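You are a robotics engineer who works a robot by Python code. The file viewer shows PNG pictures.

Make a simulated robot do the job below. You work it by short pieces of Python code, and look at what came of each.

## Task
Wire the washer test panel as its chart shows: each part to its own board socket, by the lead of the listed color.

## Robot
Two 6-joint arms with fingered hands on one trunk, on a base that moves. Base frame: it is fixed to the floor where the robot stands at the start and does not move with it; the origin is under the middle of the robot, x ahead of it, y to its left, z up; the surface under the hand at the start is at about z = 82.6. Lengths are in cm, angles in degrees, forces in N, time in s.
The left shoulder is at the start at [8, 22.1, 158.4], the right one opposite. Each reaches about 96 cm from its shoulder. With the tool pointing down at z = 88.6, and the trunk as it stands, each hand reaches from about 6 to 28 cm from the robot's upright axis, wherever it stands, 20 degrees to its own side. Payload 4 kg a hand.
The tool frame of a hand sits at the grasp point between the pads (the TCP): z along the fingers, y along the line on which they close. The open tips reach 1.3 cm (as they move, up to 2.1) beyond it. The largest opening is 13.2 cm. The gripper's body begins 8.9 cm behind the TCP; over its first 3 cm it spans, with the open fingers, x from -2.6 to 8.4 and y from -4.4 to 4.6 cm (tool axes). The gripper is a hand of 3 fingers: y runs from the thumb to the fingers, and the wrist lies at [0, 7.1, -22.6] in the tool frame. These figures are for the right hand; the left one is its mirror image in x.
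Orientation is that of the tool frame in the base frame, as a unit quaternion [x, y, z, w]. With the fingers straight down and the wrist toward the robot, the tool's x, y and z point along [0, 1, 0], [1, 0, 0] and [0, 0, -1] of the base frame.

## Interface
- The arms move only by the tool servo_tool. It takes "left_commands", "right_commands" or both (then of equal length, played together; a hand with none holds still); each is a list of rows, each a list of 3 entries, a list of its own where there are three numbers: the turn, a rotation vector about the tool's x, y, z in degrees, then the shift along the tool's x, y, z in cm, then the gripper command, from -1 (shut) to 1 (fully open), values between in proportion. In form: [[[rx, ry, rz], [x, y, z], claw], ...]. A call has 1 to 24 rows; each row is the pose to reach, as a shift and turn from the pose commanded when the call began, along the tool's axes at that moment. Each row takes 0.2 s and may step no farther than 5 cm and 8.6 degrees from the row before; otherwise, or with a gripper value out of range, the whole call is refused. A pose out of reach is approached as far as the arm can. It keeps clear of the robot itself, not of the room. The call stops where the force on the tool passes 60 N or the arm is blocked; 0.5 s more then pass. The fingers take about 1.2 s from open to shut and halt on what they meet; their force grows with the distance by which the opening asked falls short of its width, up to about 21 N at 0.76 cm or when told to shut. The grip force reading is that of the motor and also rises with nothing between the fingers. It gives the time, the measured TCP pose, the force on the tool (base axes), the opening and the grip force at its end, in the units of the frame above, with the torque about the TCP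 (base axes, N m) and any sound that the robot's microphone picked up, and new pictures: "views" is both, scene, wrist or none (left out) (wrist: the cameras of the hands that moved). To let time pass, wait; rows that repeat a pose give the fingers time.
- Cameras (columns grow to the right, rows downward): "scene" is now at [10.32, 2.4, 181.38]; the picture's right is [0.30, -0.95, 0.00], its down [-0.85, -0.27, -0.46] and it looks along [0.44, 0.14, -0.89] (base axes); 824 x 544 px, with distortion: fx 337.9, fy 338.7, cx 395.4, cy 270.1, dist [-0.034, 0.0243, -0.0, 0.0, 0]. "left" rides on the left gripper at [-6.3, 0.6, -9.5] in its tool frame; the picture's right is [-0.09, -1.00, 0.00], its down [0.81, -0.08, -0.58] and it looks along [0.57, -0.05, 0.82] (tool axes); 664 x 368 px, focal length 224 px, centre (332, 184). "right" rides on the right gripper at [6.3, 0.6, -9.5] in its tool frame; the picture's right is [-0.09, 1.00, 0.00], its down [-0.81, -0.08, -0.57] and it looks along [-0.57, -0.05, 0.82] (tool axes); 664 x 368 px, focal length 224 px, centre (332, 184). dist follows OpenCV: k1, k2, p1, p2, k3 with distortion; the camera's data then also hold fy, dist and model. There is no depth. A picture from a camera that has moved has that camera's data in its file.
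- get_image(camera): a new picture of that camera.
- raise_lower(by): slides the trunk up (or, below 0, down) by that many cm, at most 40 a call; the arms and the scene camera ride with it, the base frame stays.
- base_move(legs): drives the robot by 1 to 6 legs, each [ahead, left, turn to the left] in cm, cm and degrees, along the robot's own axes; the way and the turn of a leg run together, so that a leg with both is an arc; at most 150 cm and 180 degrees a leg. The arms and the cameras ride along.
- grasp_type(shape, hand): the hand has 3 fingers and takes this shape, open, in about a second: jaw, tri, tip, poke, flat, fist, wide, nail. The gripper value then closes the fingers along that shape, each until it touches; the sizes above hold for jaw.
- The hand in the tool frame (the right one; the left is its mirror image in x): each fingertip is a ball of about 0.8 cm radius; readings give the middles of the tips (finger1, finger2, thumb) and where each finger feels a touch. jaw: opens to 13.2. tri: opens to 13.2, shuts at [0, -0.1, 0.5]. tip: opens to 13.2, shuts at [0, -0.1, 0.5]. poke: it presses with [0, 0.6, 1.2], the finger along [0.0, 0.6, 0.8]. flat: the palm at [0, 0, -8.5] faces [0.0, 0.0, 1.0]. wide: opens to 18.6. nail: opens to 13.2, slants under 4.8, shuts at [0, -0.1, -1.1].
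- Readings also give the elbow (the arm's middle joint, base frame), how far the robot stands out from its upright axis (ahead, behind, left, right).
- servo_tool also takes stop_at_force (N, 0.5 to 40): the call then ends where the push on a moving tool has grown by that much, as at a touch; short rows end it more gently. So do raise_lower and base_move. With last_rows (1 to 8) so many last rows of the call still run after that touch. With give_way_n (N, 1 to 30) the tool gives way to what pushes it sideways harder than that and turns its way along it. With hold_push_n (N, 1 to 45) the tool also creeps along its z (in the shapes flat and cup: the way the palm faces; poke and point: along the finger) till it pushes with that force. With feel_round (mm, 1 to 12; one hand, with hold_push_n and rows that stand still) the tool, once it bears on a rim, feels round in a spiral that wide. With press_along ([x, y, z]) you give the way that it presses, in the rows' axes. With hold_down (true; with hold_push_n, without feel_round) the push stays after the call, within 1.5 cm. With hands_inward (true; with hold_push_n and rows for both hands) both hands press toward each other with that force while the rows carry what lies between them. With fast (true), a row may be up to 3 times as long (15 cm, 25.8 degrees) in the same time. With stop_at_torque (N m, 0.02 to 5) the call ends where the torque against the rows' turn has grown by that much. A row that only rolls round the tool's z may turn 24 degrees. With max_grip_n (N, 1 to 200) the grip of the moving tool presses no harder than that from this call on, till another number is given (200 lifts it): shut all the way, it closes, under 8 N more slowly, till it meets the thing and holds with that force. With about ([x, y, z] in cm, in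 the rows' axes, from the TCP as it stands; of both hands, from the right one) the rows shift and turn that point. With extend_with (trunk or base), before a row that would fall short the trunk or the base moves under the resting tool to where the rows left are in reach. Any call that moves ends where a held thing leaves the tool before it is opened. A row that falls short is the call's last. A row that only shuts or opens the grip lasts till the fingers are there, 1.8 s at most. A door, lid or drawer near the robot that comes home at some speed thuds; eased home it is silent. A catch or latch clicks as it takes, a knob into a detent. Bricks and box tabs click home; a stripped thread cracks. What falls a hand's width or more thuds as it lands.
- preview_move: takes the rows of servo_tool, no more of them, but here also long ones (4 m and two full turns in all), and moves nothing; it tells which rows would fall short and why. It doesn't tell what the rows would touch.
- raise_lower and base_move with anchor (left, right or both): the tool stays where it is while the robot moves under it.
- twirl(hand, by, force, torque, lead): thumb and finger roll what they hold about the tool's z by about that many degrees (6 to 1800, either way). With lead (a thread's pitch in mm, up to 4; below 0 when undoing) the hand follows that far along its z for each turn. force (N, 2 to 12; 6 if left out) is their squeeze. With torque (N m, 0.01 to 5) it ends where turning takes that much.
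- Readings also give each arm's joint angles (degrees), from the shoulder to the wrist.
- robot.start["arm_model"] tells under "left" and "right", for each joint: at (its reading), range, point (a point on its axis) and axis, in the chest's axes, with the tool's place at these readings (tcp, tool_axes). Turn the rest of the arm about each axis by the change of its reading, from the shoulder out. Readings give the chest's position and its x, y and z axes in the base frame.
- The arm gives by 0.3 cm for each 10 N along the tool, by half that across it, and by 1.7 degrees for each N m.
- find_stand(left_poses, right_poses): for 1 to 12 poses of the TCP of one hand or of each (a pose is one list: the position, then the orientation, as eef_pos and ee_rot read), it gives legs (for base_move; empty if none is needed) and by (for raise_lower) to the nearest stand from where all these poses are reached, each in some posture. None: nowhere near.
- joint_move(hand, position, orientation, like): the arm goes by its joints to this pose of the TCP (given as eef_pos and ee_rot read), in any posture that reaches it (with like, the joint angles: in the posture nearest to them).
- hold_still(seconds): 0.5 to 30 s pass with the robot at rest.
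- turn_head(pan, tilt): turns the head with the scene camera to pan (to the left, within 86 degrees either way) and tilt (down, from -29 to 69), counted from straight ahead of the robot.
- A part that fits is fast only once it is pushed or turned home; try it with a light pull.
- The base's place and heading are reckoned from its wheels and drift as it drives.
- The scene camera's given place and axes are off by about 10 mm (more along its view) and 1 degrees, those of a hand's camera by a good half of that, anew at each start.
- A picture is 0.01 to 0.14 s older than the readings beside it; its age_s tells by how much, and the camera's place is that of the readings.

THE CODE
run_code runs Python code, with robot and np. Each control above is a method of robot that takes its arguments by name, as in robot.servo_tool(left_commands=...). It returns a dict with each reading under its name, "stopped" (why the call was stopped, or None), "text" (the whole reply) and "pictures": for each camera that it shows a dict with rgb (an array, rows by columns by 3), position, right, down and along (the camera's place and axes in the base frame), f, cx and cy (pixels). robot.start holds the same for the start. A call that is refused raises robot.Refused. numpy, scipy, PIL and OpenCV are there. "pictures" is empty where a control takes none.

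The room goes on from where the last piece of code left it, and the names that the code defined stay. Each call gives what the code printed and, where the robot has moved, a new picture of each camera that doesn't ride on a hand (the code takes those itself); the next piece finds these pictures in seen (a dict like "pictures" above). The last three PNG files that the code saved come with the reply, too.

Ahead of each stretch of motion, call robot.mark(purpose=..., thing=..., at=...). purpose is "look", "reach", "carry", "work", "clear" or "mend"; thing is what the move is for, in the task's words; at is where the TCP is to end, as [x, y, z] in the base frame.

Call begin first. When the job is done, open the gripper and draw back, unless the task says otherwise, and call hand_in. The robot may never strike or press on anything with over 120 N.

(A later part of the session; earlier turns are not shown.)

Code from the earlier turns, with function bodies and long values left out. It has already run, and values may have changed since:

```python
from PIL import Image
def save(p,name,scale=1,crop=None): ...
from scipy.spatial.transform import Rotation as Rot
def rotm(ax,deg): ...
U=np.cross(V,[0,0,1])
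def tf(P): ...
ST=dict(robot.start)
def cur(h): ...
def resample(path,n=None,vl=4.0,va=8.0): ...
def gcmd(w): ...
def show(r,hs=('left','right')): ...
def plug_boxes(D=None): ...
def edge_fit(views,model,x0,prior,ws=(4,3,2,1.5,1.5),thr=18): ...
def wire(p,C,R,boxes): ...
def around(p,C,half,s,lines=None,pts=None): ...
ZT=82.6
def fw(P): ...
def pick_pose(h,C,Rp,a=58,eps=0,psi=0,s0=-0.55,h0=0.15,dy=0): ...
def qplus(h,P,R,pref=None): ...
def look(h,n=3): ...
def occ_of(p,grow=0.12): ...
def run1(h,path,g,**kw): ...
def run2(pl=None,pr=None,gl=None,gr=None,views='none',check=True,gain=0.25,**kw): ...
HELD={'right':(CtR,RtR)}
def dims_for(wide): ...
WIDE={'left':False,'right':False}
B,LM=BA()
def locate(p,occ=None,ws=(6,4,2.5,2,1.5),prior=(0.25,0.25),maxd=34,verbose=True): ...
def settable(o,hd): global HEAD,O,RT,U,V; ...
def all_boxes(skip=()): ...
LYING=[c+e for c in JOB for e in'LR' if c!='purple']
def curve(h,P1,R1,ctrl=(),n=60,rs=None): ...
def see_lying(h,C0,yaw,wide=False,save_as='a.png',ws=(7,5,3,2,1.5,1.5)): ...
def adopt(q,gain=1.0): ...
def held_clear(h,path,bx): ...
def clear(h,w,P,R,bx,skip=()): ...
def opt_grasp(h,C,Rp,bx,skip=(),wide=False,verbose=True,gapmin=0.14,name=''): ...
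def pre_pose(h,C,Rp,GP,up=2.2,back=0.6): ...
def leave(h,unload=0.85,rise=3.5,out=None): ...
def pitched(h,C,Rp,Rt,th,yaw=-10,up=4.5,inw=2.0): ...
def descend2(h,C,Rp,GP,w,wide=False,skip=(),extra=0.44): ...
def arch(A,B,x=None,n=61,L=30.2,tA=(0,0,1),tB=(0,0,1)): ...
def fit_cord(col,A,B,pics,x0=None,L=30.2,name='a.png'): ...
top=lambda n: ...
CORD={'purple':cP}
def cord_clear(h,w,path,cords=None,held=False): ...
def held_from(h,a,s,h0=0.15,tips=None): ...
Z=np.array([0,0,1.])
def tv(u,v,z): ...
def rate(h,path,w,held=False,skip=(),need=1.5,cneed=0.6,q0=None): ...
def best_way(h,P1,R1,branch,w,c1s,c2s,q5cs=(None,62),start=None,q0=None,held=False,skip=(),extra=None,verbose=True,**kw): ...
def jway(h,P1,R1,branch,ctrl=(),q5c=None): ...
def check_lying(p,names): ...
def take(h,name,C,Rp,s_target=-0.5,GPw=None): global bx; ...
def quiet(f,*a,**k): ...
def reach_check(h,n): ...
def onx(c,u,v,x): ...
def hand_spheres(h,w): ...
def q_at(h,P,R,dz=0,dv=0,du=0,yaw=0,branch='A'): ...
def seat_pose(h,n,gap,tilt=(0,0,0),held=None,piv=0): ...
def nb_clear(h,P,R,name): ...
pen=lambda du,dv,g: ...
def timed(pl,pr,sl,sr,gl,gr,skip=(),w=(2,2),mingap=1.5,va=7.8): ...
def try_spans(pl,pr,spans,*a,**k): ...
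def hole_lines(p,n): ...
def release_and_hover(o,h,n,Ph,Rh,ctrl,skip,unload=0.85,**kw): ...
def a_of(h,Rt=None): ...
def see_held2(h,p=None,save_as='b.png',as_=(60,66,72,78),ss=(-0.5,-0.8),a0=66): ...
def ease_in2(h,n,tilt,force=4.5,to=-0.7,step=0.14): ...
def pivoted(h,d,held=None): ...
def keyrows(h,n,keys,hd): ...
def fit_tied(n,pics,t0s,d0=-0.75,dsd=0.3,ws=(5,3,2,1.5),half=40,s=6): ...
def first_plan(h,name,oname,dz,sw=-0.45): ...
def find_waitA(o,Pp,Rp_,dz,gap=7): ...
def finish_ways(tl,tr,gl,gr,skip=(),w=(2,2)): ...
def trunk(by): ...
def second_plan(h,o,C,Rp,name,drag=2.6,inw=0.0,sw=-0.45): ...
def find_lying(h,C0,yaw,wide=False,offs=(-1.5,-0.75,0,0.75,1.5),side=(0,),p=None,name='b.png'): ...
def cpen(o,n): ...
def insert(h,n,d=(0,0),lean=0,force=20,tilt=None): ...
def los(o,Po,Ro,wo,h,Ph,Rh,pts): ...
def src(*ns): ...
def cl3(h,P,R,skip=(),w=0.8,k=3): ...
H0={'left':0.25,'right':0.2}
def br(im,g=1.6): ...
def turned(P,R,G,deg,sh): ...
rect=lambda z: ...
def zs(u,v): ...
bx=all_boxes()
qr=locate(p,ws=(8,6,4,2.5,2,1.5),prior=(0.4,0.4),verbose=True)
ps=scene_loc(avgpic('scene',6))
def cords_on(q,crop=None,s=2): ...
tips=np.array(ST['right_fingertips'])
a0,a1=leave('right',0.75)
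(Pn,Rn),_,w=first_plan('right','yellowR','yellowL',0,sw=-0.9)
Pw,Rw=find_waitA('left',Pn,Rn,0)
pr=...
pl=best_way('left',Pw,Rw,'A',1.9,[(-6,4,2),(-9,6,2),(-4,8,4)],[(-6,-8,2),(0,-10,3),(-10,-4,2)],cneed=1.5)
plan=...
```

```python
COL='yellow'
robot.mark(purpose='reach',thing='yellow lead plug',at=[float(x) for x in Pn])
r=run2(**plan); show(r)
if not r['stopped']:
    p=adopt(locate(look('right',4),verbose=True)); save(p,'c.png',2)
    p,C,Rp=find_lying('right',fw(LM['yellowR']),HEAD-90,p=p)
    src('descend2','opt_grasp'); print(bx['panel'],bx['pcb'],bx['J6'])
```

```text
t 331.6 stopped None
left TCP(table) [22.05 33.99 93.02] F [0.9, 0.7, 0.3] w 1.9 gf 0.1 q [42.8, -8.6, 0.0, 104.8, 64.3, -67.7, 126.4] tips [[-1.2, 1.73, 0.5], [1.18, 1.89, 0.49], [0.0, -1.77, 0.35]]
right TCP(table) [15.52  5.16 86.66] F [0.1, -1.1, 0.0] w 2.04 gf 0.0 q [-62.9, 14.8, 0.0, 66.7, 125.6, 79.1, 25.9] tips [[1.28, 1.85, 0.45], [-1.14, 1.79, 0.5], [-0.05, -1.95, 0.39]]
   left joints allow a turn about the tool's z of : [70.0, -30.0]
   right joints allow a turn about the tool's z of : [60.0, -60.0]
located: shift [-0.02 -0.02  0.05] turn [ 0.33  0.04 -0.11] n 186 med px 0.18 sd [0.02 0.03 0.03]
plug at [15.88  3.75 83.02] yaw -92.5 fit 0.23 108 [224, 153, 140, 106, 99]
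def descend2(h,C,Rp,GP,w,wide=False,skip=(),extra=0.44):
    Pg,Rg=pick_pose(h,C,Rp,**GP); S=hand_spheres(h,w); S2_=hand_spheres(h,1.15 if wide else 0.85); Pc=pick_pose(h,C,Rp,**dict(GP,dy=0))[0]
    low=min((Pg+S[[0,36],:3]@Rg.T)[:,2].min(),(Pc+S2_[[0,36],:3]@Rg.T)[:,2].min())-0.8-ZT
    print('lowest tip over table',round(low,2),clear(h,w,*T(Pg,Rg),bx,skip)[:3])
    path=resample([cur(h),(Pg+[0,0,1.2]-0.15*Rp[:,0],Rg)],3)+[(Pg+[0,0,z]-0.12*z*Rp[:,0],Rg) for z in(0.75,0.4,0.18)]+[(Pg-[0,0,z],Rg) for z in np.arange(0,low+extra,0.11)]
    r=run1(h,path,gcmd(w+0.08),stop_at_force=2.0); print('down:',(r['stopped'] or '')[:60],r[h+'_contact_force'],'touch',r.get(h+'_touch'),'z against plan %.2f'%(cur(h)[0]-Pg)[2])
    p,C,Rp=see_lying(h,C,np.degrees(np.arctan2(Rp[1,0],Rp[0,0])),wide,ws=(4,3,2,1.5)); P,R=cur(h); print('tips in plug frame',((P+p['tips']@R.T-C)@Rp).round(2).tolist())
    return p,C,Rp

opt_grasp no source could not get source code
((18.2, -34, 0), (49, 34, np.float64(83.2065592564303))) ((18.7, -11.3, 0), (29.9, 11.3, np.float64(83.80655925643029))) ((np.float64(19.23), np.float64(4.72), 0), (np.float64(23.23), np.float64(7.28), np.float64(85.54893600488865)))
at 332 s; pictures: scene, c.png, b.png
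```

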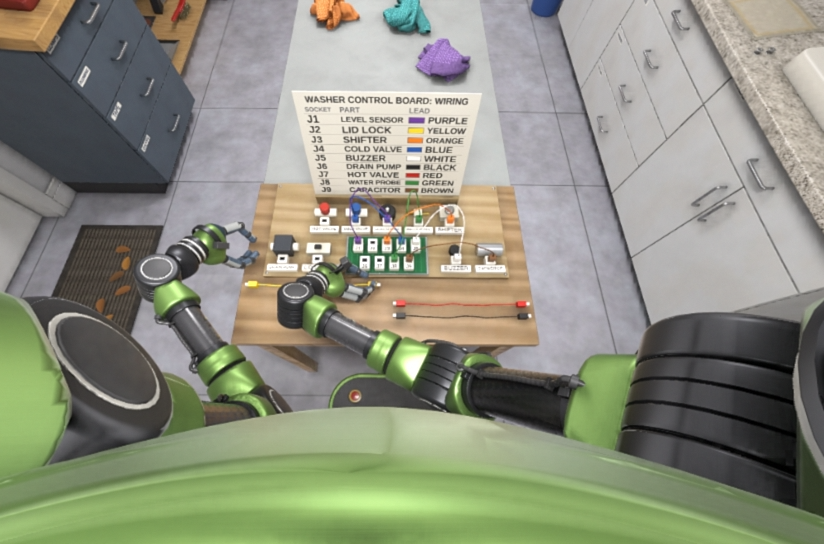

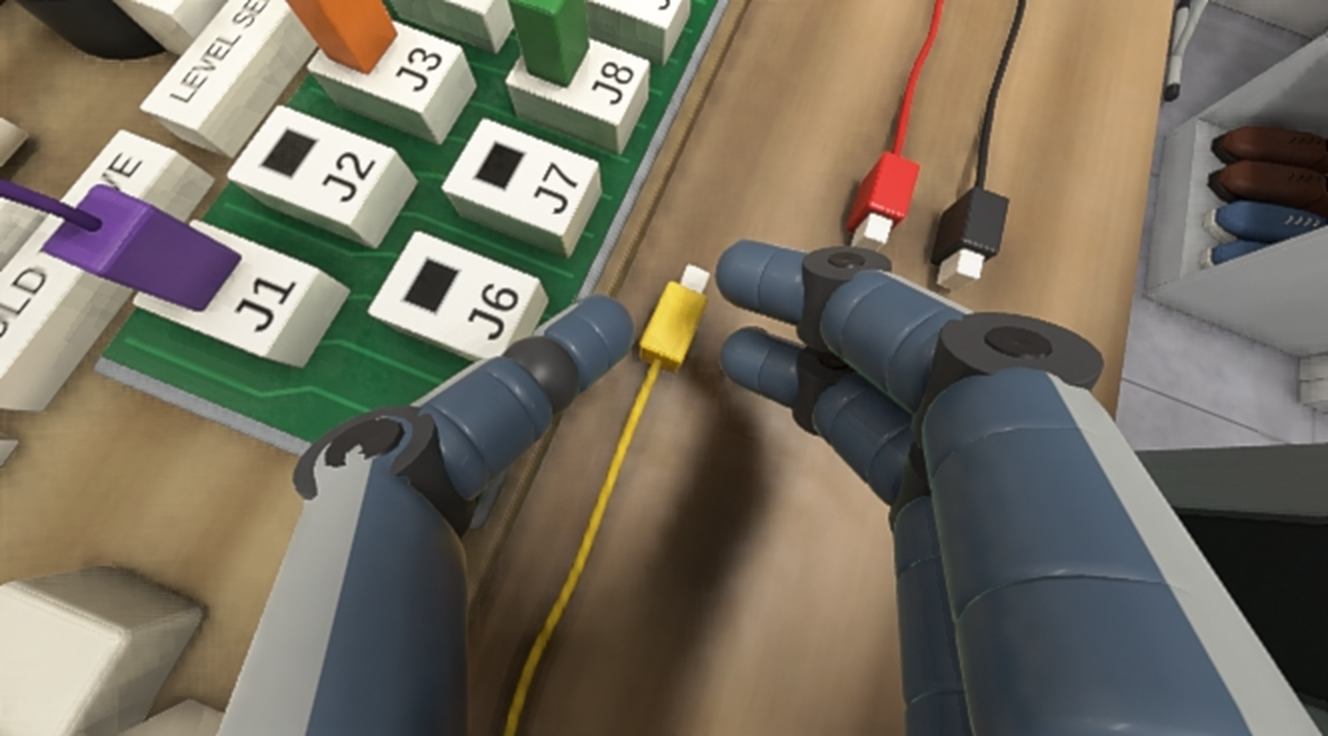

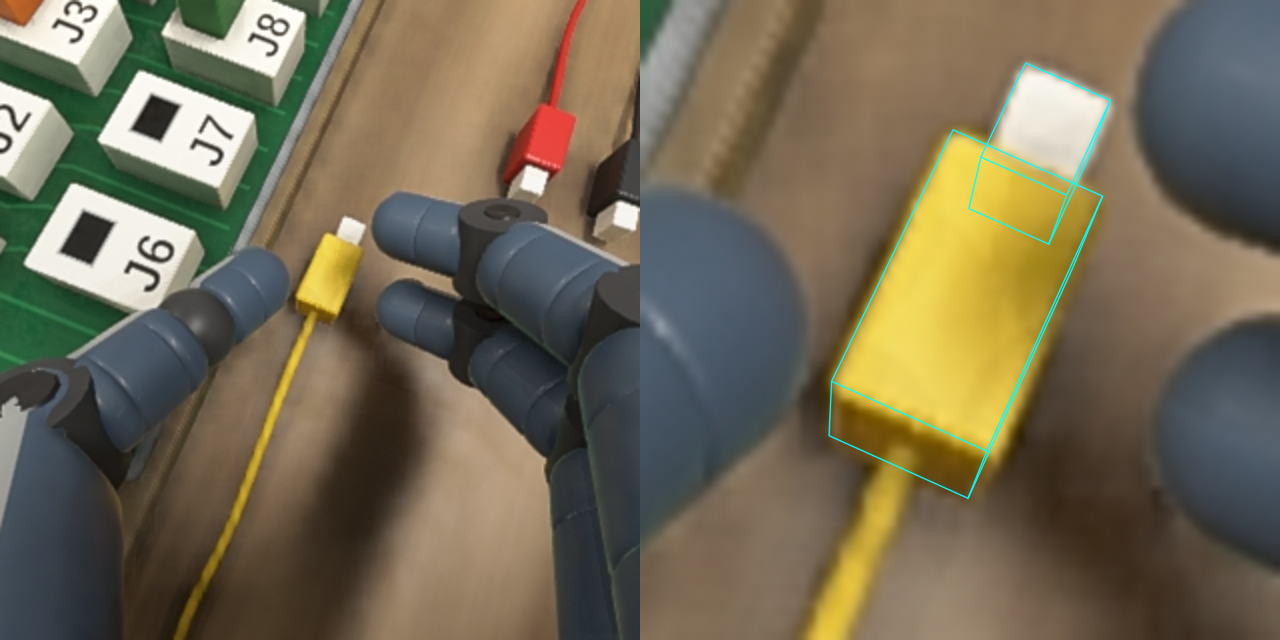

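```python
h='right'; LM['yellowR']=tf(C); bx=all_boxes(); Ct=tf(C); Rt=RT.T@Rp
GP1,w1=opt_grasp(h,Ct,Rt,bx,('yellowR',),name='now',sw=-0.2)
for du in (1.5,2,2.5,3): opt_grasp(h,Ct-[du,0,0],Rt,bx,('yellowR',),name='%.1f'%du,sw=-0.9)
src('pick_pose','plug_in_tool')
def tipsin(GP,w):
    P,R=pick_pose(h,Ct,Rt,**GP); S=hand_spheres(h,w); return ((P+S[[18,0,36],:3]@R.T-Ct)@Rt).round(2).tolist(),[(a,float(b[0]),b[1]) for a,b in clear(h,w,P,R,bx,('yellowR',))[:4]]
for a in(45,35):
  for eps in(12,18):
    for dy in(-0.4,):
        g=dict(a=a,eps=eps,psi=5,s0=-0.2,h0=0.15+eps*0.0175*1.2*0.8+0.05,dy=dy); print(a,eps,tipsin(g,2.0))
```

```text
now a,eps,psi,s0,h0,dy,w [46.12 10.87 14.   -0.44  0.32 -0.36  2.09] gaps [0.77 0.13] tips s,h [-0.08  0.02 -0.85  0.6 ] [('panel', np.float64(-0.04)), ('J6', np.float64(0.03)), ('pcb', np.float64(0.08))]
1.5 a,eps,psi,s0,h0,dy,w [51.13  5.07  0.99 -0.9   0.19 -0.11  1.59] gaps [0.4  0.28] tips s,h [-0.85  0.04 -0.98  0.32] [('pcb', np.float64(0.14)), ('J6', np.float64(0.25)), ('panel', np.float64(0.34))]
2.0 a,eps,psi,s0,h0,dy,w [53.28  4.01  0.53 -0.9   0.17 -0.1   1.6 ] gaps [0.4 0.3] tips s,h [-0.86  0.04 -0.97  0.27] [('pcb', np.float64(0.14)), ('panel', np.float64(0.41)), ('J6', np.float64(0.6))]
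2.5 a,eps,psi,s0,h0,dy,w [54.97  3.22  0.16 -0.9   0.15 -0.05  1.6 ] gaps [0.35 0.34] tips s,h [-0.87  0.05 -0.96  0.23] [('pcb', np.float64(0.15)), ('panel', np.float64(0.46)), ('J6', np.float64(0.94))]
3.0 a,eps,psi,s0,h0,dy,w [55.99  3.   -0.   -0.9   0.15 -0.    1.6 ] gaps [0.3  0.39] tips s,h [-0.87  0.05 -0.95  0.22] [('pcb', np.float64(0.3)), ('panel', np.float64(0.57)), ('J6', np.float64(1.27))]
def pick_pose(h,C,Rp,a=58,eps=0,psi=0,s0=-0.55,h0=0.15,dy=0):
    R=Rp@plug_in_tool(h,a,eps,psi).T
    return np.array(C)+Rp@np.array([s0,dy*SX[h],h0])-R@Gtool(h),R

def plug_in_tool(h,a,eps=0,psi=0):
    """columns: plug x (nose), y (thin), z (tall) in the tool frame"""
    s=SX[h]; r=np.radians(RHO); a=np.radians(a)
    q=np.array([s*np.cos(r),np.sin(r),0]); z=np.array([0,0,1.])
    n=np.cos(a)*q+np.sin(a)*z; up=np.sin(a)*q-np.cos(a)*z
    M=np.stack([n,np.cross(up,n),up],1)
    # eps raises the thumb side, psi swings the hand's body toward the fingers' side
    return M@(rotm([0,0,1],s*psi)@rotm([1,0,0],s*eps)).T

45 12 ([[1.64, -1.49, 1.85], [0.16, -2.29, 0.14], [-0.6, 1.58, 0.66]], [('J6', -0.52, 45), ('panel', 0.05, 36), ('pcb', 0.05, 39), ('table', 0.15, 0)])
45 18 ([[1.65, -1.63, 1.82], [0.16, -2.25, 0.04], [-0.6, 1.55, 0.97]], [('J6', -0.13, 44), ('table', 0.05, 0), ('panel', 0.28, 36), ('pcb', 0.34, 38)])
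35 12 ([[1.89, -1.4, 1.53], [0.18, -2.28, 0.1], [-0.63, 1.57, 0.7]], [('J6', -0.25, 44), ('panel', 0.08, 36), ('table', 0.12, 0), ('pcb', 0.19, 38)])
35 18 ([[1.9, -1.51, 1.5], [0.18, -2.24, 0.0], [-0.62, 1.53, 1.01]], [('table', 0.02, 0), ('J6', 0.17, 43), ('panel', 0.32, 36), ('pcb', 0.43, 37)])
at 332 s; pictures: none, as the robot has not moved
```

```python
GP=dict(GP1,psi=11,s0=-0.4); w=w1; print(tipsin(GP,w))
robot.mark(purpose='reach',thing='yellow lead plug',at=[float(x) for x in pick_pose(h,C,Rp,**GP)[0]])
p,C,Rp=descend2(h,C,Rp,GP,w,skip=('yellowR','table'),extra=0.2)
```

```text
([[1.53, -1.28, 1.83], [0.18, -2.25, 0.1], [-1.03, 1.62, 0.52]], [('J6', -0.21, 44), ('panel', -0.06, 36), ('pcb', 0.0, 40), ('table', 0.12, 0)])
lowest tip over table 0.04 [('J6', (-0.21, 44)), ('panel', (-0.06, 36)), ('pcb', (0.0, 40))]
down: stopped in row 7 (right hand): the force on the tool changed [0.3, -0.9, 0.1] touch None z against plan 0.41
plug at [15.68  3.88 83.02] moved [-0.2   0.13  0.  ] yaw -91.3 fit 0.46 87
tips in plug frame [[1.36, -1.31, 2.31], [0.01, -2.22, 0.59], [-1.23, 1.7, 1.09]]
at 333 s; pictures: scene, a.png
```

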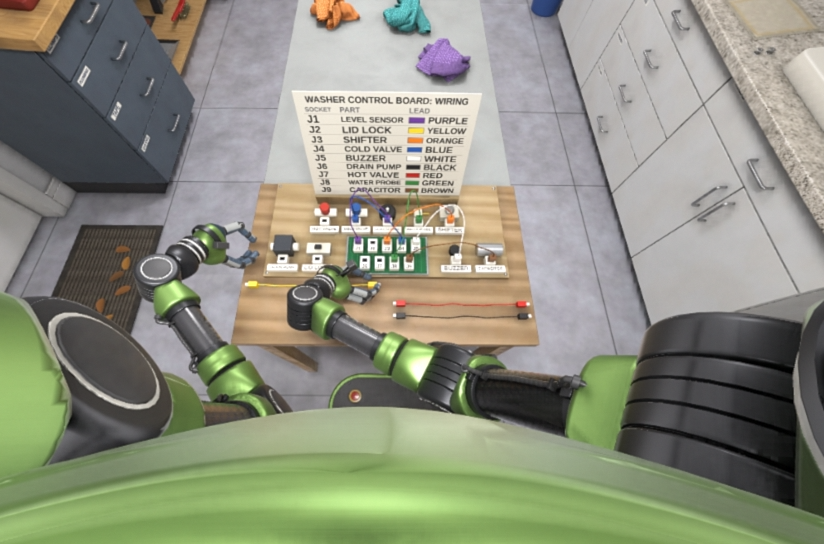

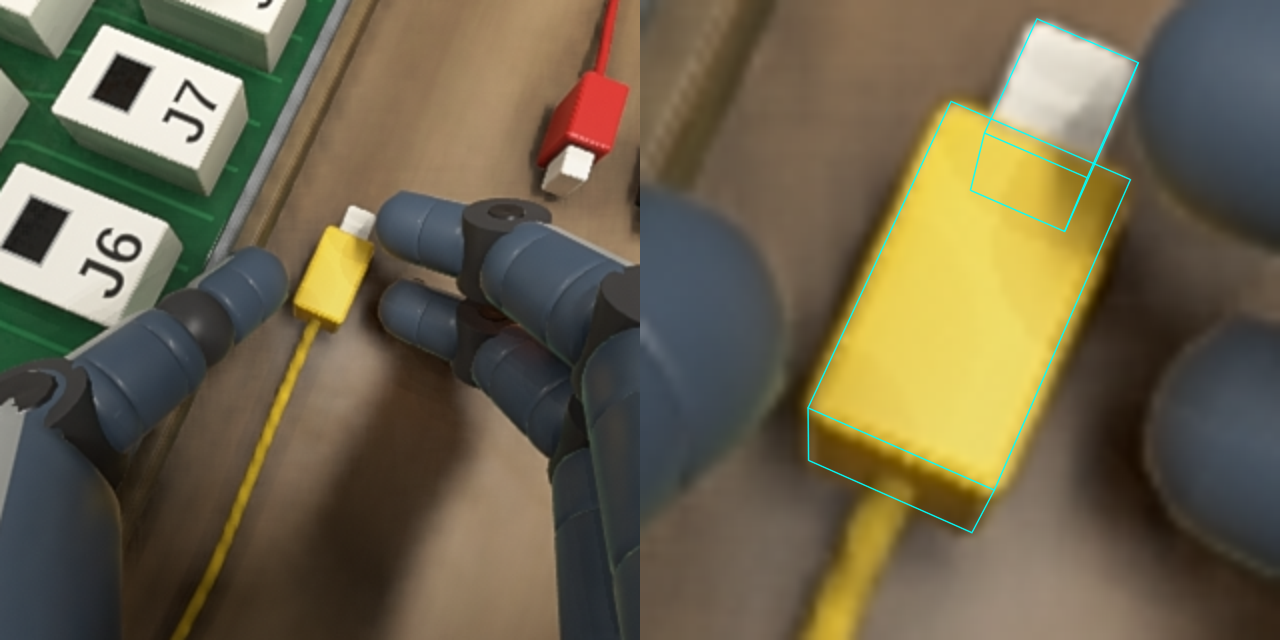

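```python
p=adopt(locate(look(h,4),verbose=True)); p,C,Rp=find_lying(h,C,HEAD-91.5,p=p,offs=(0,))
P,R=cur(h); th=p['tips'][2]; t0=(P+R@th-C)@Rp; print(t0,cl3(h,P,R,skip=('yellowR',),w=2.15))
R1=pick_pose(h,C,Rp,a=56,eps=3,psi=0)[1]; rv=Rot.from_matrix(R.T@R1).as_rotvec()
keys=[(-0.85,1.5,t0[2]-0.02,0),(-0.5,1.1,t0[2]-0.15,0),(-0.4,0.55,0.7,0.08),(-0.4,-0.1,0.58,0.28),(-0.45,-0.75,0.5,0.55),(-0.5,-1.3,0.42,0.82),(-0.5,-1.6,0.38,1)]
path=[]
for s,y,z,f_ in keys:
    Rk=R@Rot.from_rotvec(rv*f_).as_matrix(); Pk=C+Rp@np.array([s,y,z])-Rk@th; path.append((Pk,Rk)); print(cl3(h,Pk,Rk,skip=('yellowR',),w=2.0),((Pk+p['tips'][:2]@Rk.T-C)@Rp).round(2).tolist())
```

```text
located: shift [ 0.13 -0.09  0.02] turn [ 0.12 -0.08  0.06] n 158 med px 0.25 sd [0.02 0.02 0.02]
plug at [15.86  3.76 83.02] yaw -91.9 fit 0.33 74 [127]
[-1.26  1.66  1.11] [('J6', -0.13), ('panel', 0.26), ('pcb', 0.26)]
[('J6', -0.05), ('panel', 0.41), ('pcb', 0.45)] [[1.76, -1.49, 2.31], [0.42, -2.41, 0.58]]
[('J6', 0.23), ('table', 0.49), ('panel', 0.65)] [[2.11, -1.89, 2.18], [0.77, -2.81, 0.45]]
[('table', 0.28), ('J6', 0.59), ('panel', 0.92)] [[2.14, -2.46, 1.98], [0.81, -3.38, 0.25]]
[('table', 0.3), ('J6', 0.95), ('pcb', 1.23)] [[1.97, -3.18, 2.03], [0.67, -4.09, 0.27]]
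[('table', 0.39), ('pcb', 1.29), ('J6', 1.3)] [[1.68, -3.89, 2.17], [0.42, -4.8, 0.37]]
[('table', 0.41), ('pcb', 1.16), ('panel', 1.34)] [[1.37, -4.49, 2.29], [0.16, -5.39, 0.47]]
[('table', 0.38), ('pcb', 1.08), ('panel', 1.18)] [[1.19, -4.81, 2.39], [0.01, -5.71, 0.54]]
at 333 s; pictures: b.png
```

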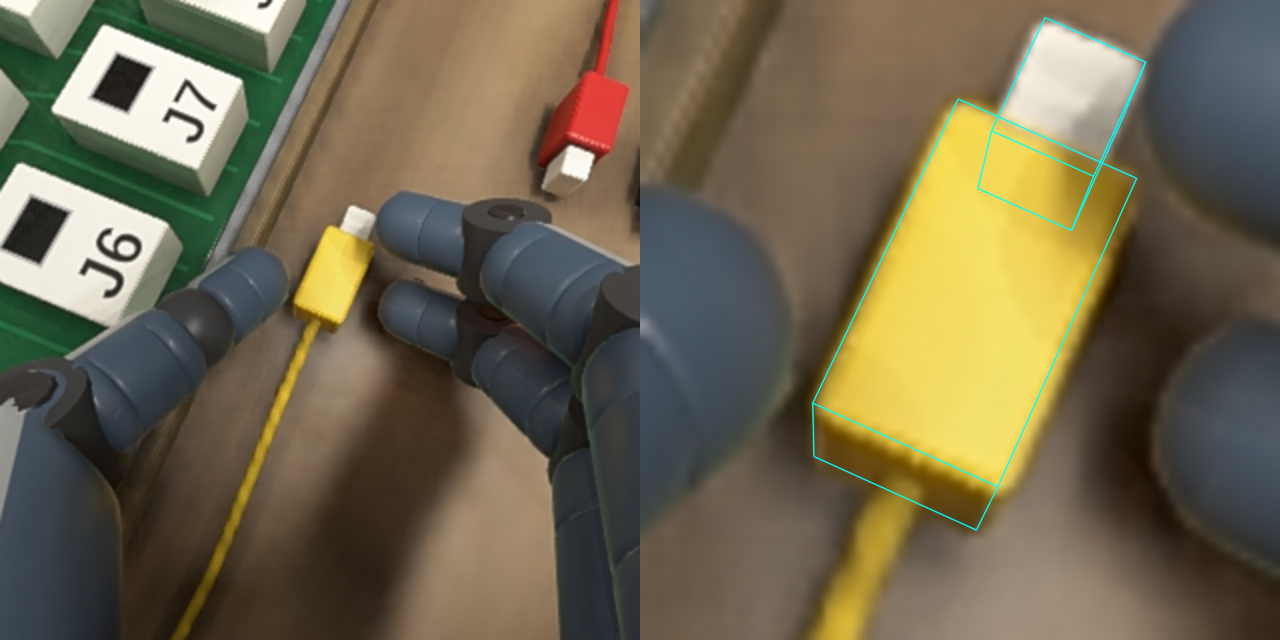

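```python
th2=th+np.array([0,0.23,0]); path=[]
keys=[(-0.9,1.5,t0[2],0),(-0.5,1.1,t0[2]-0.1,0),(-0.4,0.55,0.78,0.08),(-0.4,-0.1,0.62,0.28),(-0.45,-0.75,0.52,0.55),(-0.5,-1.3,0.44,0.82),(-0.5,-1.6,0.42,1)]
for i,(s,y,z,f_) in enumerate(keys):
    Rk=R@Rot.from_rotvec(rv*f_).as_matrix(); path.append((C+Rp@np.array([s,y,z])-Rk@(th if i==0 else th2),Rk))
print([cl3(h,*p_,skip=('yellowR',),w=1.7,k=1) for p_ in path])
robot.mark(purpose='work',thing='slide yellow plug away from the panel edge',at=[float(x) for x in path[-1][0]])
r=run1(h,path,[gcmd(2.17)]+[gcmd(1.7)]*6,stop_at_force=5); print(r['stopped'],r['right_contact_force'],r.get('right_touch'))
p,C,Rp=find_lying(h,C-Rp[:,1]*3.05,HEAD-91.5,offs=(-0.5,0,0.5),side=(-0.3,0.2)); P,R=cur(h); print(((P+p['tips']@R.T-C)@Rp).round(2).tolist())
```

```text
[[('J6', 0.02)], [('J6', 0.12)], [('table', 0.31)], [('table', 0.27)], [('table', 0.33)], [('table', 0.4)], [('table', 0.39)]]
None [0.5, -0.1, 0.6] None
plug at [12.54  4.2  83.02] yaw -99.7 fit 0.26 86 [170, 170, 143, 74, 50, 44]
[[1.41, -0.73, 2.25], [0.41, -1.83, 0.43], [-0.3, 1.73, 0.45]]
at 336 s; pictures: scene, b.png
```

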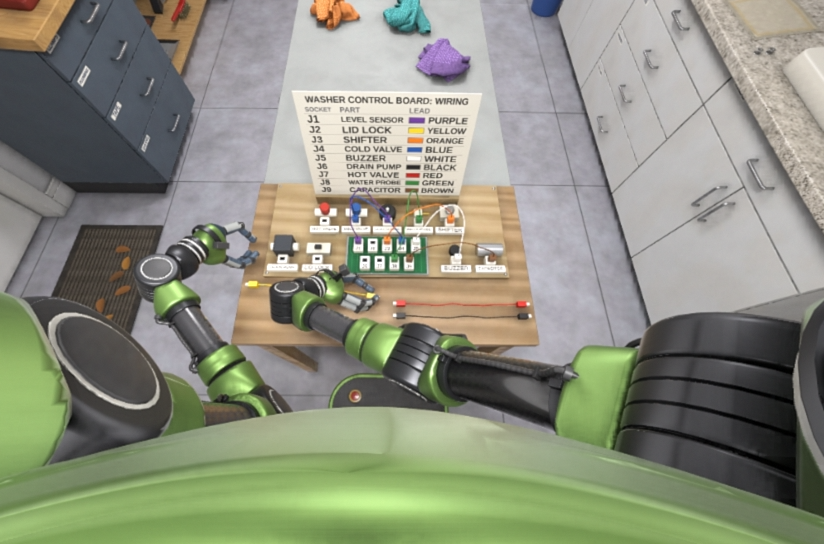

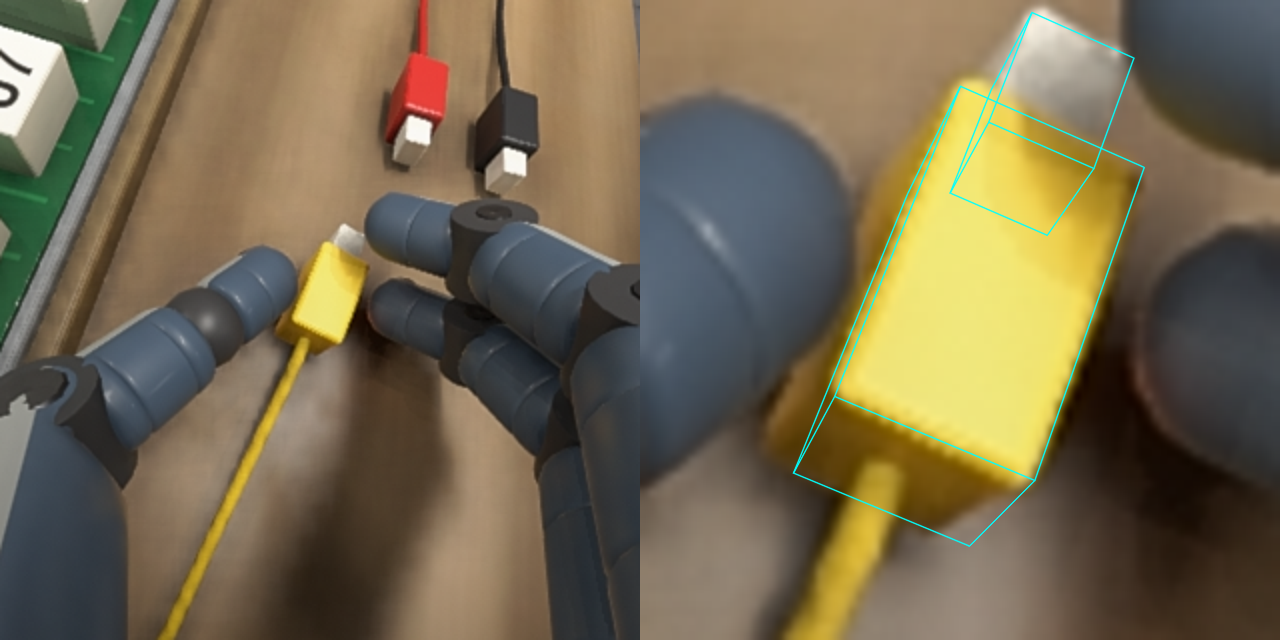

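```python
D=dims_for(False); bb=plug_boxes(D)
def mroll(x,i=0):
    R_=rotm([0,0,1],x[2])@rotm([1,0,0],x[3]); a=np.radians(abs(x[3])); return np.array([x[0],x[1],ZT+D['H']/2*np.cos(a)+D['T']/2*np.sin(a)]),R_,bb
best=[]
for r0 in(10,20,30):
    x,info=edge_fit([(p,occ_of(p,0.05))],mroll,[C[0]+0.1*U[0],C[1]+0.1*U[1],HEAD-98,r0],np.array([0.6,0.6,8,15]),(6,4,3,2,1.5,1.5)); best.append((info['med']/info['n'],x)); print(x,info['med'],info['n'])
x=min(best,key=lambda b:b[0])[1]; C2,R2,_=mroll(x); print(tf(C2),x[2]-HEAD,((P+p['tips']@R.T-C2)@R2).round(2).tolist())
Image.fromarray(around(p,C2,40,8,wire(p,C2,R2,bb))).save('a.png')
```

```text
[  62.27   13.8  -114.68   -1.34] 0.21667614486670841 86
[  62.42   13.76 -117.13    7.85] 0.22765365039097618 97
[  62.42   13.76 -117.14    7.85] 0.2267385512597657 97
[12.68  4.21 83.1 ] -102.04320515011909 [[1.48, -0.51, 2.26], [0.52, -1.89, 0.61], [-0.34, 1.61, 0.15]]
at 336 s; pictures: a.png
```

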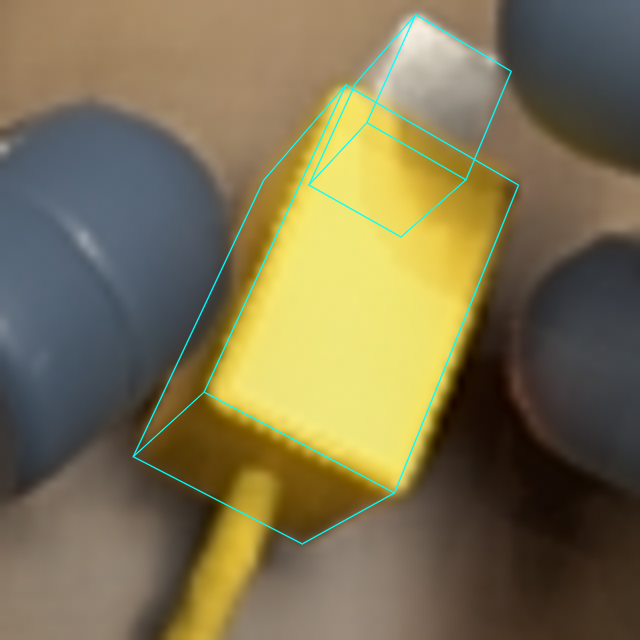

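```python
Cs=np.array([C2[0],C2[1],ZT+D['H']/2])+U*0.11; Rs_=rotm([0,0,1],HEAD-100)
GP,w=opt_grasp(h,tf(Cs),RT.T@Rs_,bx,('yellowR',),name='yellowR',sw=-0.9); w=1.7
GP['psi']=max(GP['psi'],4)
Pg,Rg=pick_pose(h,Cs,Rs_,**GP); S=hand_spheres(h,w); low=(Pg+S[[0,36],:3]@Rg.T)[:,2].min()-0.8-ZT; print(low,cl3(h,Pg,Rg,skip=('yellowR','table'),w=w),((Pg+S[[18,0,36],:3]@Rg.T-Cs)@Rs_).round(2).tolist())
robot.mark(purpose='reach',thing='yellow lead plug',at=[float(x) for x in Pg])
path=resample([cur(h),(Pg+Z*0.2,Rg)],3)+[(Pg-Z*z,Rg) for z in np.arange(0,low+0.4,0.11)]
r=run1(h,path,gcmd(1.7),stop_at_force=2.0); print('down:',(r['stopped'] or '')[:40],r[h+'_contact_force'],r.get(h+'_touch'),'z against plan %.2f'%(cur(h)[0]-Pg)[2])
p,C,Rp=see_lying(h,Cs,HEAD-100,False,ws=(4,3,2,1.5)); P,R=cur(h); print('tips in plug frame',((P+p['tips']@R.T-C)@Rp).round(2).tolist())
```

```text
yellowR a,eps,psi,s0,h0,dy,w [54.79  3.37  0.23 -0.9   0.16 -0.05  1.6 ] gaps [0.35 0.34] tips s,h [-0.86  0.05 -0.96  0.24] [('pcb', np.float64(0.15)), ('panel', np.float64(0.52)), ('J6', np.float64(0.84))]
0.1279905331897595 [('pcb', 0.27), ('panel', 0.58), ('J6', 1.21)] [[0.55, -0.84, 2.0], [-0.64, -1.83, 0.17], [-1.19, 1.83, 0.11]]
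down: stopped in row 8 (right hand): the force [-0.6, -0.8, -0.8] [None, None, [-0.48, -1.92, 1.5]] z against plan -0.01
plug at [12.62  4.15 83.02] moved [-0.17 -0.06  0.  ] yaw -102.2 fit 0.32 83
tips in plug frame [[0.32, -0.61, 1.88], [-0.75, -1.69, 0.08], [-1.36, 1.89, 0.12]]
at 338 s; pictures: scene, a.png
```

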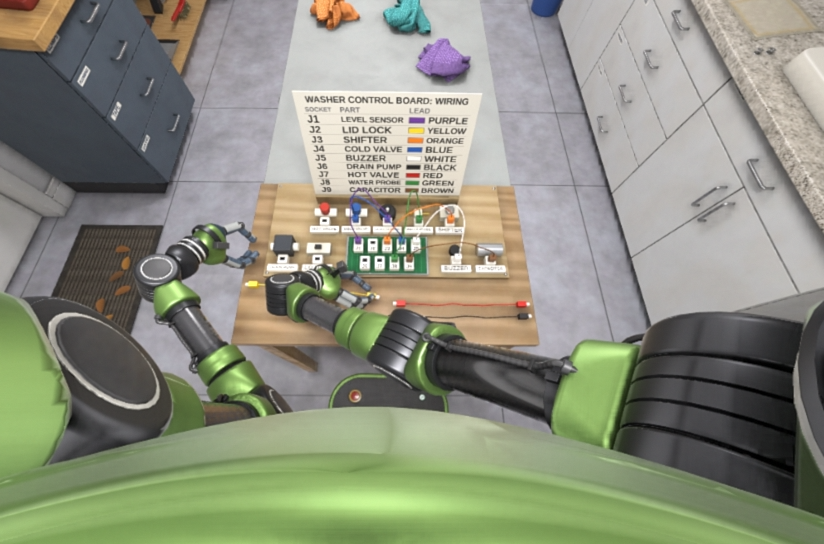

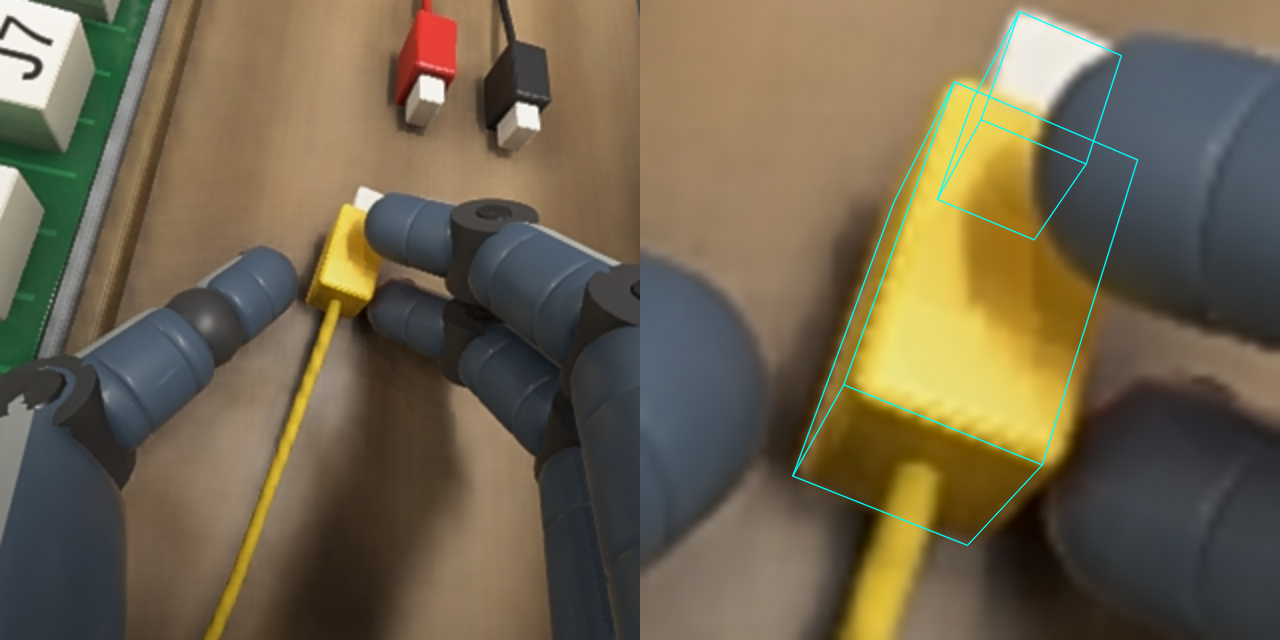

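```python
P,R=cur(h); t=(P+p['tips'][[1,2]]@R.T-C)@Rp; m=t.mean(0); G=P+R@p['tips'][[1,2]].mean(0)
Q=rotm([0,0,1],-4.5); sh=Rp@np.array([-0.88-m[0],-m[1],0])+Z*0.08
pose=lambda f_:(G+Rot.from_rotvec(Z*np.radians(-4.5*f_)).as_matrix()@(P-G)+sh*f_,Rot.from_rotvec(Z*np.radians(-4.5*f_)).as_matrix()@R)
P1,R1=pose(1); print(((P1+p['tips']@R1.T-C)@Rp).round(2).tolist(),cl3(h,P1,R1,skip=('yellowR','table'),w=1.4))
r=run1(h,[pose(0.6),pose(1),pose(1),pose(1)],[gcmd(1.7),gcmd(1.4),gcmd(1.0),-1])
print('closed: w',r[h+'_gripper_width'],'gf',r[h+'_gripper_force'],'F',r[h+'_contact_force'],'tips',r[h+'_fingertips'],'touch',r.get(h+'_touch'))
WIDE[h]=False; H0[h]=0.18; HELD[h]=held_from(h,58,-0.88,0.2); LM['yellowR']=tf(C); LYING.remove('yellowR'); bx=all_boxes()
see_held2(h,as_=(54,60,66),ss=(-0.7,-1.0),a0=60)
```

```text
[[0.44, -0.82, 1.96], [-0.71, -1.81, 0.16], [-1.05, 1.81, 0.2]] [('pcb', 0.23), ('panel', 0.59), ('J6', 0.86)]
closed: w 1.03 gf 20.9 F [0.2, -0.1, 3.0] tips [[1.23, 0.56, 0.29], [-1.12, 1.3, 0.54], [-0.02, -0.99, 0.16]] touch [[0.69, 0.27, 1.13], [-0.91, 0.79, 0.32], [-0.33, -0.42, 0.25]]
score 2.9 scale 0.965 sd [0.05 0.07 0.09 3.02 4.15 3.04] n 3 med px 0.04 a 58.9    tips in plug frame [[-0.09, 0.42, 1.72], [-1.01, -1.29, 0.18], [-1.02, 1.28, 0.18]] nose tip in tool [0.88 0.41 3.06]
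at 340 s; pictures: scene, b.png
```

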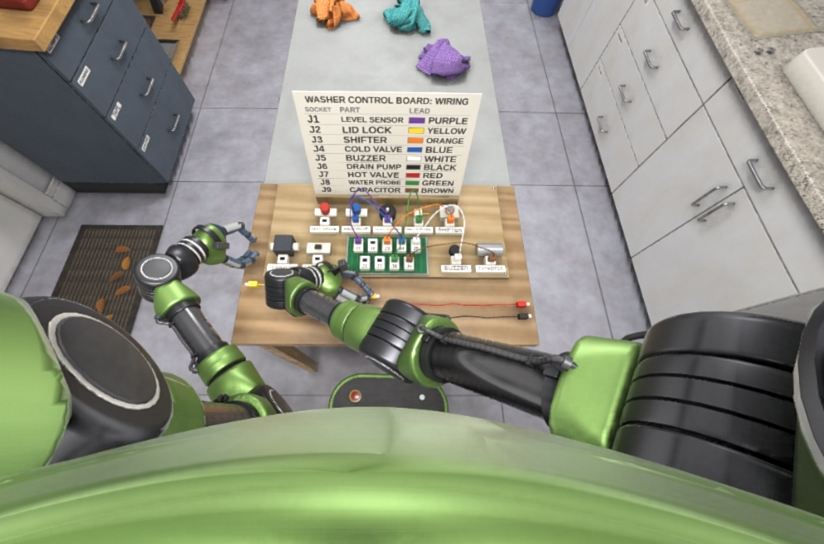

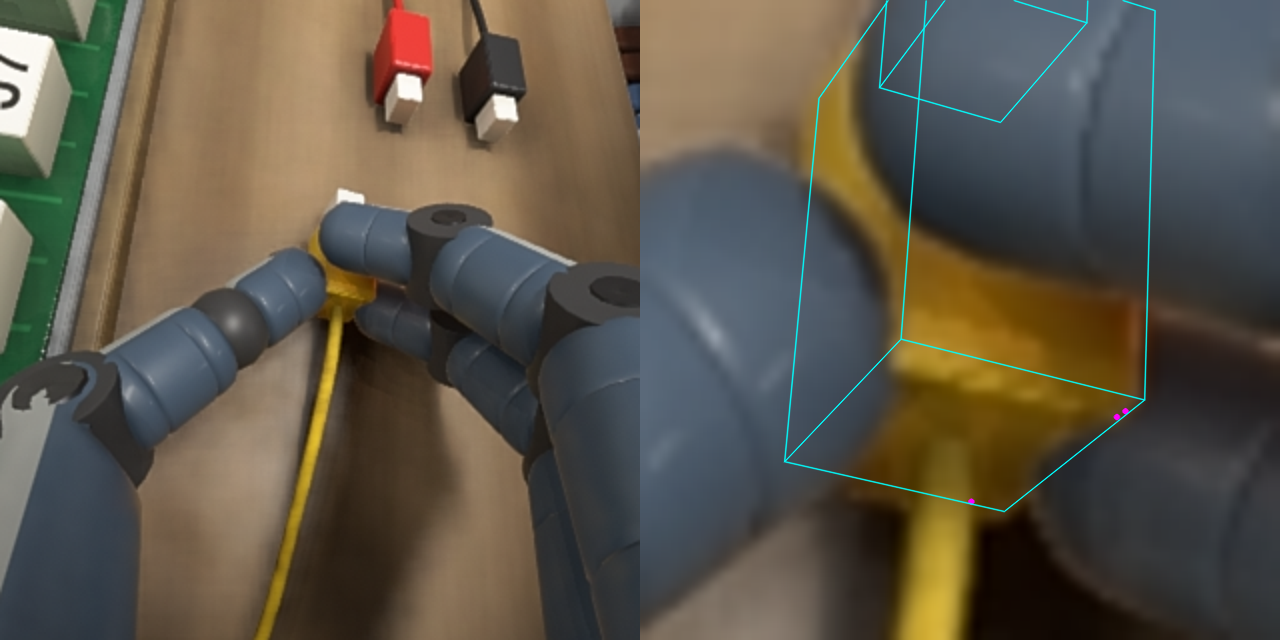

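```python
print(LM['yellowL'])
for u,v,yw in((15.8,36.3,90),(15.7,35.6,82),(15.2,34,80),(14.8,33,75),(14.2,31.5,72)):
    opt_grasp('left',np.array([u,v,83.02]),rotm([0,0,1],yw),bx,('yellowL',),name=str((u,v,yw)),sw=-0.75)
import dis,io
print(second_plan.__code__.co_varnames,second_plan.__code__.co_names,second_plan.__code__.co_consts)
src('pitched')
```

```text
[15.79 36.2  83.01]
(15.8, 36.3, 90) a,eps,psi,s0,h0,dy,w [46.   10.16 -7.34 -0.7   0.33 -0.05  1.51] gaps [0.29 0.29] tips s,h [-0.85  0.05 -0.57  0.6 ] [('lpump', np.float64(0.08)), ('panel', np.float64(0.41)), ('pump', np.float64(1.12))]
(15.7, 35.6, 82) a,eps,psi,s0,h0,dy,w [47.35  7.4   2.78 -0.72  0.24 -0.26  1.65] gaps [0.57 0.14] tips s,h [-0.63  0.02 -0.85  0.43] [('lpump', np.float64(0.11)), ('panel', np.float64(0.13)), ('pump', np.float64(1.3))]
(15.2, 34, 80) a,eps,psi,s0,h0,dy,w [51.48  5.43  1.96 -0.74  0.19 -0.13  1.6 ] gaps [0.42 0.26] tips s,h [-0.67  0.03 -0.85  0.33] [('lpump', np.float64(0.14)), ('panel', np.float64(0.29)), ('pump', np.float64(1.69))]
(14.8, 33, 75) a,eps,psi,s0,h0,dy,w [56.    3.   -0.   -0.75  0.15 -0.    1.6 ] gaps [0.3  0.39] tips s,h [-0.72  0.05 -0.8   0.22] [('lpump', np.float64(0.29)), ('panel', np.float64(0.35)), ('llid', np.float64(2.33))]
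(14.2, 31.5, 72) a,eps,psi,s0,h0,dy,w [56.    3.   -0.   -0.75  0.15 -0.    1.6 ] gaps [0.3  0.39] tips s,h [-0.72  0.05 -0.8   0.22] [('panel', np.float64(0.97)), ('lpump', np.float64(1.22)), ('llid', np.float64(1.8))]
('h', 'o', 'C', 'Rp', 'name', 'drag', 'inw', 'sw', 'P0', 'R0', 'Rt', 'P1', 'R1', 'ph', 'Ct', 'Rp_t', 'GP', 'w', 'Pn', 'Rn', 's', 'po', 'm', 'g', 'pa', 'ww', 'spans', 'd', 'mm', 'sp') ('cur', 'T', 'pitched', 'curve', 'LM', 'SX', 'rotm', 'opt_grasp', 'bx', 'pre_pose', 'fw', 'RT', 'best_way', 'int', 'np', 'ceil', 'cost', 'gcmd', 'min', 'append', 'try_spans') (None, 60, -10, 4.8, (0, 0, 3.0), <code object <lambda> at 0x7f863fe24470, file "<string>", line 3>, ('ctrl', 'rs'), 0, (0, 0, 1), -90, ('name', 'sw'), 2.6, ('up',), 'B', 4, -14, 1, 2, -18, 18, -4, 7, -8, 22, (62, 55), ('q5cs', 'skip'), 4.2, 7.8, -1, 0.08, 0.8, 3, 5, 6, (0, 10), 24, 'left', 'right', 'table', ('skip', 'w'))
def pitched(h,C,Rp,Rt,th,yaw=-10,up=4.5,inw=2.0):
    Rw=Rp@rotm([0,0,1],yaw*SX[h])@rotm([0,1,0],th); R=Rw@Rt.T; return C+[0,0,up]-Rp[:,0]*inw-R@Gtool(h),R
at 340 s; pictures: none, as the robot has not moved
```

```python
h='right'; P0,R0=cur(h); Rt_=R0.T@Rp
_,R1=pitched(h,C,rotm([0,0,1],HEAD-95),Rt_,60,-10,4.8,0); P1=fw(np.array([4.5,3.0,88.3])); print(qplus(h,P1,R1,'B'))
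pr=curve(h,P1,R1,ctrl=[P0+tv(-2,0.5,3.0),P1+tv(0,1.5,0)],rs=lambda s:s*s*(3-2*s))
Ct=np.array([14.6,32.0,83.02]); yw=73; Rp_t=rotm([0,0,1],yw); GP,w=opt_grasp('left',Ct,Rp_t,bx,('yellowL',),name='yellowL',sw=-0.75)
Pn,Rn=pre_pose('left',fw(Ct),RT@Rp_t,GP,up=2.8)
pl=best_way('left',Pn,Rn,'B',w,[(4,-14,1),(2,-18,1),(0,-8,2)],[(18,-4,7),(18,-8,7),(22,-4,7),(12,-2,7)],q5cs=(62,55),skip=('yellowL',))
plan=try_spans(pl,pr,[((3,24),(0,12)),((2,24),(0,11)),((4,24),(0,10))],gcmd(w+0.08),-1,skip=('table','yellowL'),w=(w,0.8))
print(cord_clear('left',w,plan['pl'])[:1],min(c[0] for c in cord_clear('left',w,plan['pl'])),min(c[0] for c in cord_clear('right',w,plan['pr'])),[c[0] for c in held_clear(h,plan['pr'][:8],bx)])
```

```text
[-60.22 -17.61   0.   114.63 145.47  66.88  57.47]
yellowL a,eps,psi,s0,h0,dy,w [56.    3.   -0.   -0.75  0.15 -0.    1.6 ] gaps [0.3  0.39] tips s,h [-0.72  0.05 -0.8   0.22] [('panel', np.float64(0.61)), ('lpump', np.float64(0.71)), ('llid', np.float64(1.82))]
left 19.6 ((4, -14, 1), (18, -4, 7), 62) {'cost': 17.6, 'L': 25.0, 'body': 7.8, 'margin': 26.0, 'scene': 0.0, 'cord': 0.0}
left 19.6 ((4, -14, 1), (18, -8, 7), 62) {'cost': 17.5, 'L': 26.0, 'body': 8.5, 'margin': 26.0, 'scene': 0.0, 'cord': 0.0}
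rows 24 arm gap 4.0 margins 26 19 body 8 120
 clear L ('Ppump', (1.58, 0)) R ('J6', (1.76, 47)) TCP span max 31.9 end q [-14. -25.   0. 105. 138.  43. -23.] [-60. -18.   0. 115. 145.  67.  57.]
 fast False max turn 8.1 min|q6| 0.9 6.0 spans [32, 32, 32, 31, 29, 29, 29, 30, 30, 31, 31, 32, 32, 32, 32, 31, 31, 31, 30, 30, 30, 30, 29, 29]
[(9.0, '', 0)] 9.0 9.0 [0.9, 1.4, 1.8, 2.0, 2.2, 2.3, 2.5, 2.6]
at 340 s; pictures: scene
```

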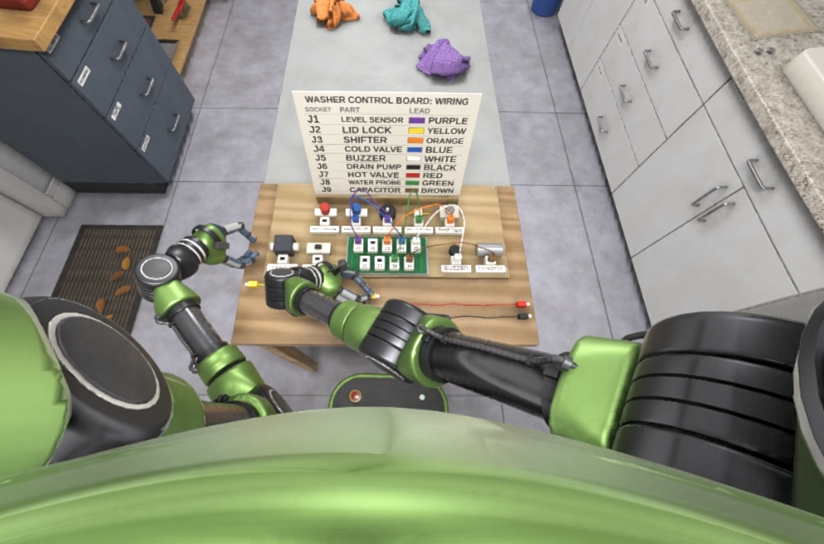

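```python
robot.mark(purpose='reach',thing='yellow lead plug (other end)',at=[float(x) for x in Pn])
r=run2(**plan); show(r)
if not r['stopped']:
    p=adopt(locate(look('left',4),verbose=True),0.5)
    p,C,Rp=find_lying('left',fw(Ct),HEAD+yw,side=(-0.7,0,0.7))
```

```text
t 346.4 stopped None
left TCP(table) [14.36 30.6  86.73] F [0.5, 0.2, 0.8] w 1.83 gf 0.0 q [-13.8, -25.4, 0.0, 105.3, 136.7, 42.6, -22.1] tips [[-1.18, 1.56, 0.52], [1.21, 1.54, 0.54], [0.0, -1.77, 0.35]]
right TCP(table) [ 4.5   2.99 88.3 ] F [0.5, 0.4, -0.5] w 0.7 gf 21.3 q [-60.1, -17.7, 0.0, 114.6, 145.4, 66.6, 57.3] tips [[1.23, 0.34, 0.35], [-1.12, 1.3, 0.54], [-0.05, -0.85, 0.17]]
   right_touch : [[0.72, 0.19, 1.24], [-0.9, 0.76, 0.4], [-0.21, -0.42, 0.28]]
   left joints allow a turn about the tool's z of : [120.0, -140.0]
   right joints allow a turn about the tool's z of : [70.0, -20.0]
located: shift [0.05 0.11 0.2 ] turn [ 0.1   0.08 -0.06] n 80 med px 0.14 sd [0.04 0.06 0.04]
plug at [14.01 31.43 83.02] yaw 68.4 fit 0.2 111 [245, 245, 129, 120, 118, 118, 114, 85, 79, 73, 71, 54, 53, 50, 46]
at 346 s; pictures: scene, b.png
```

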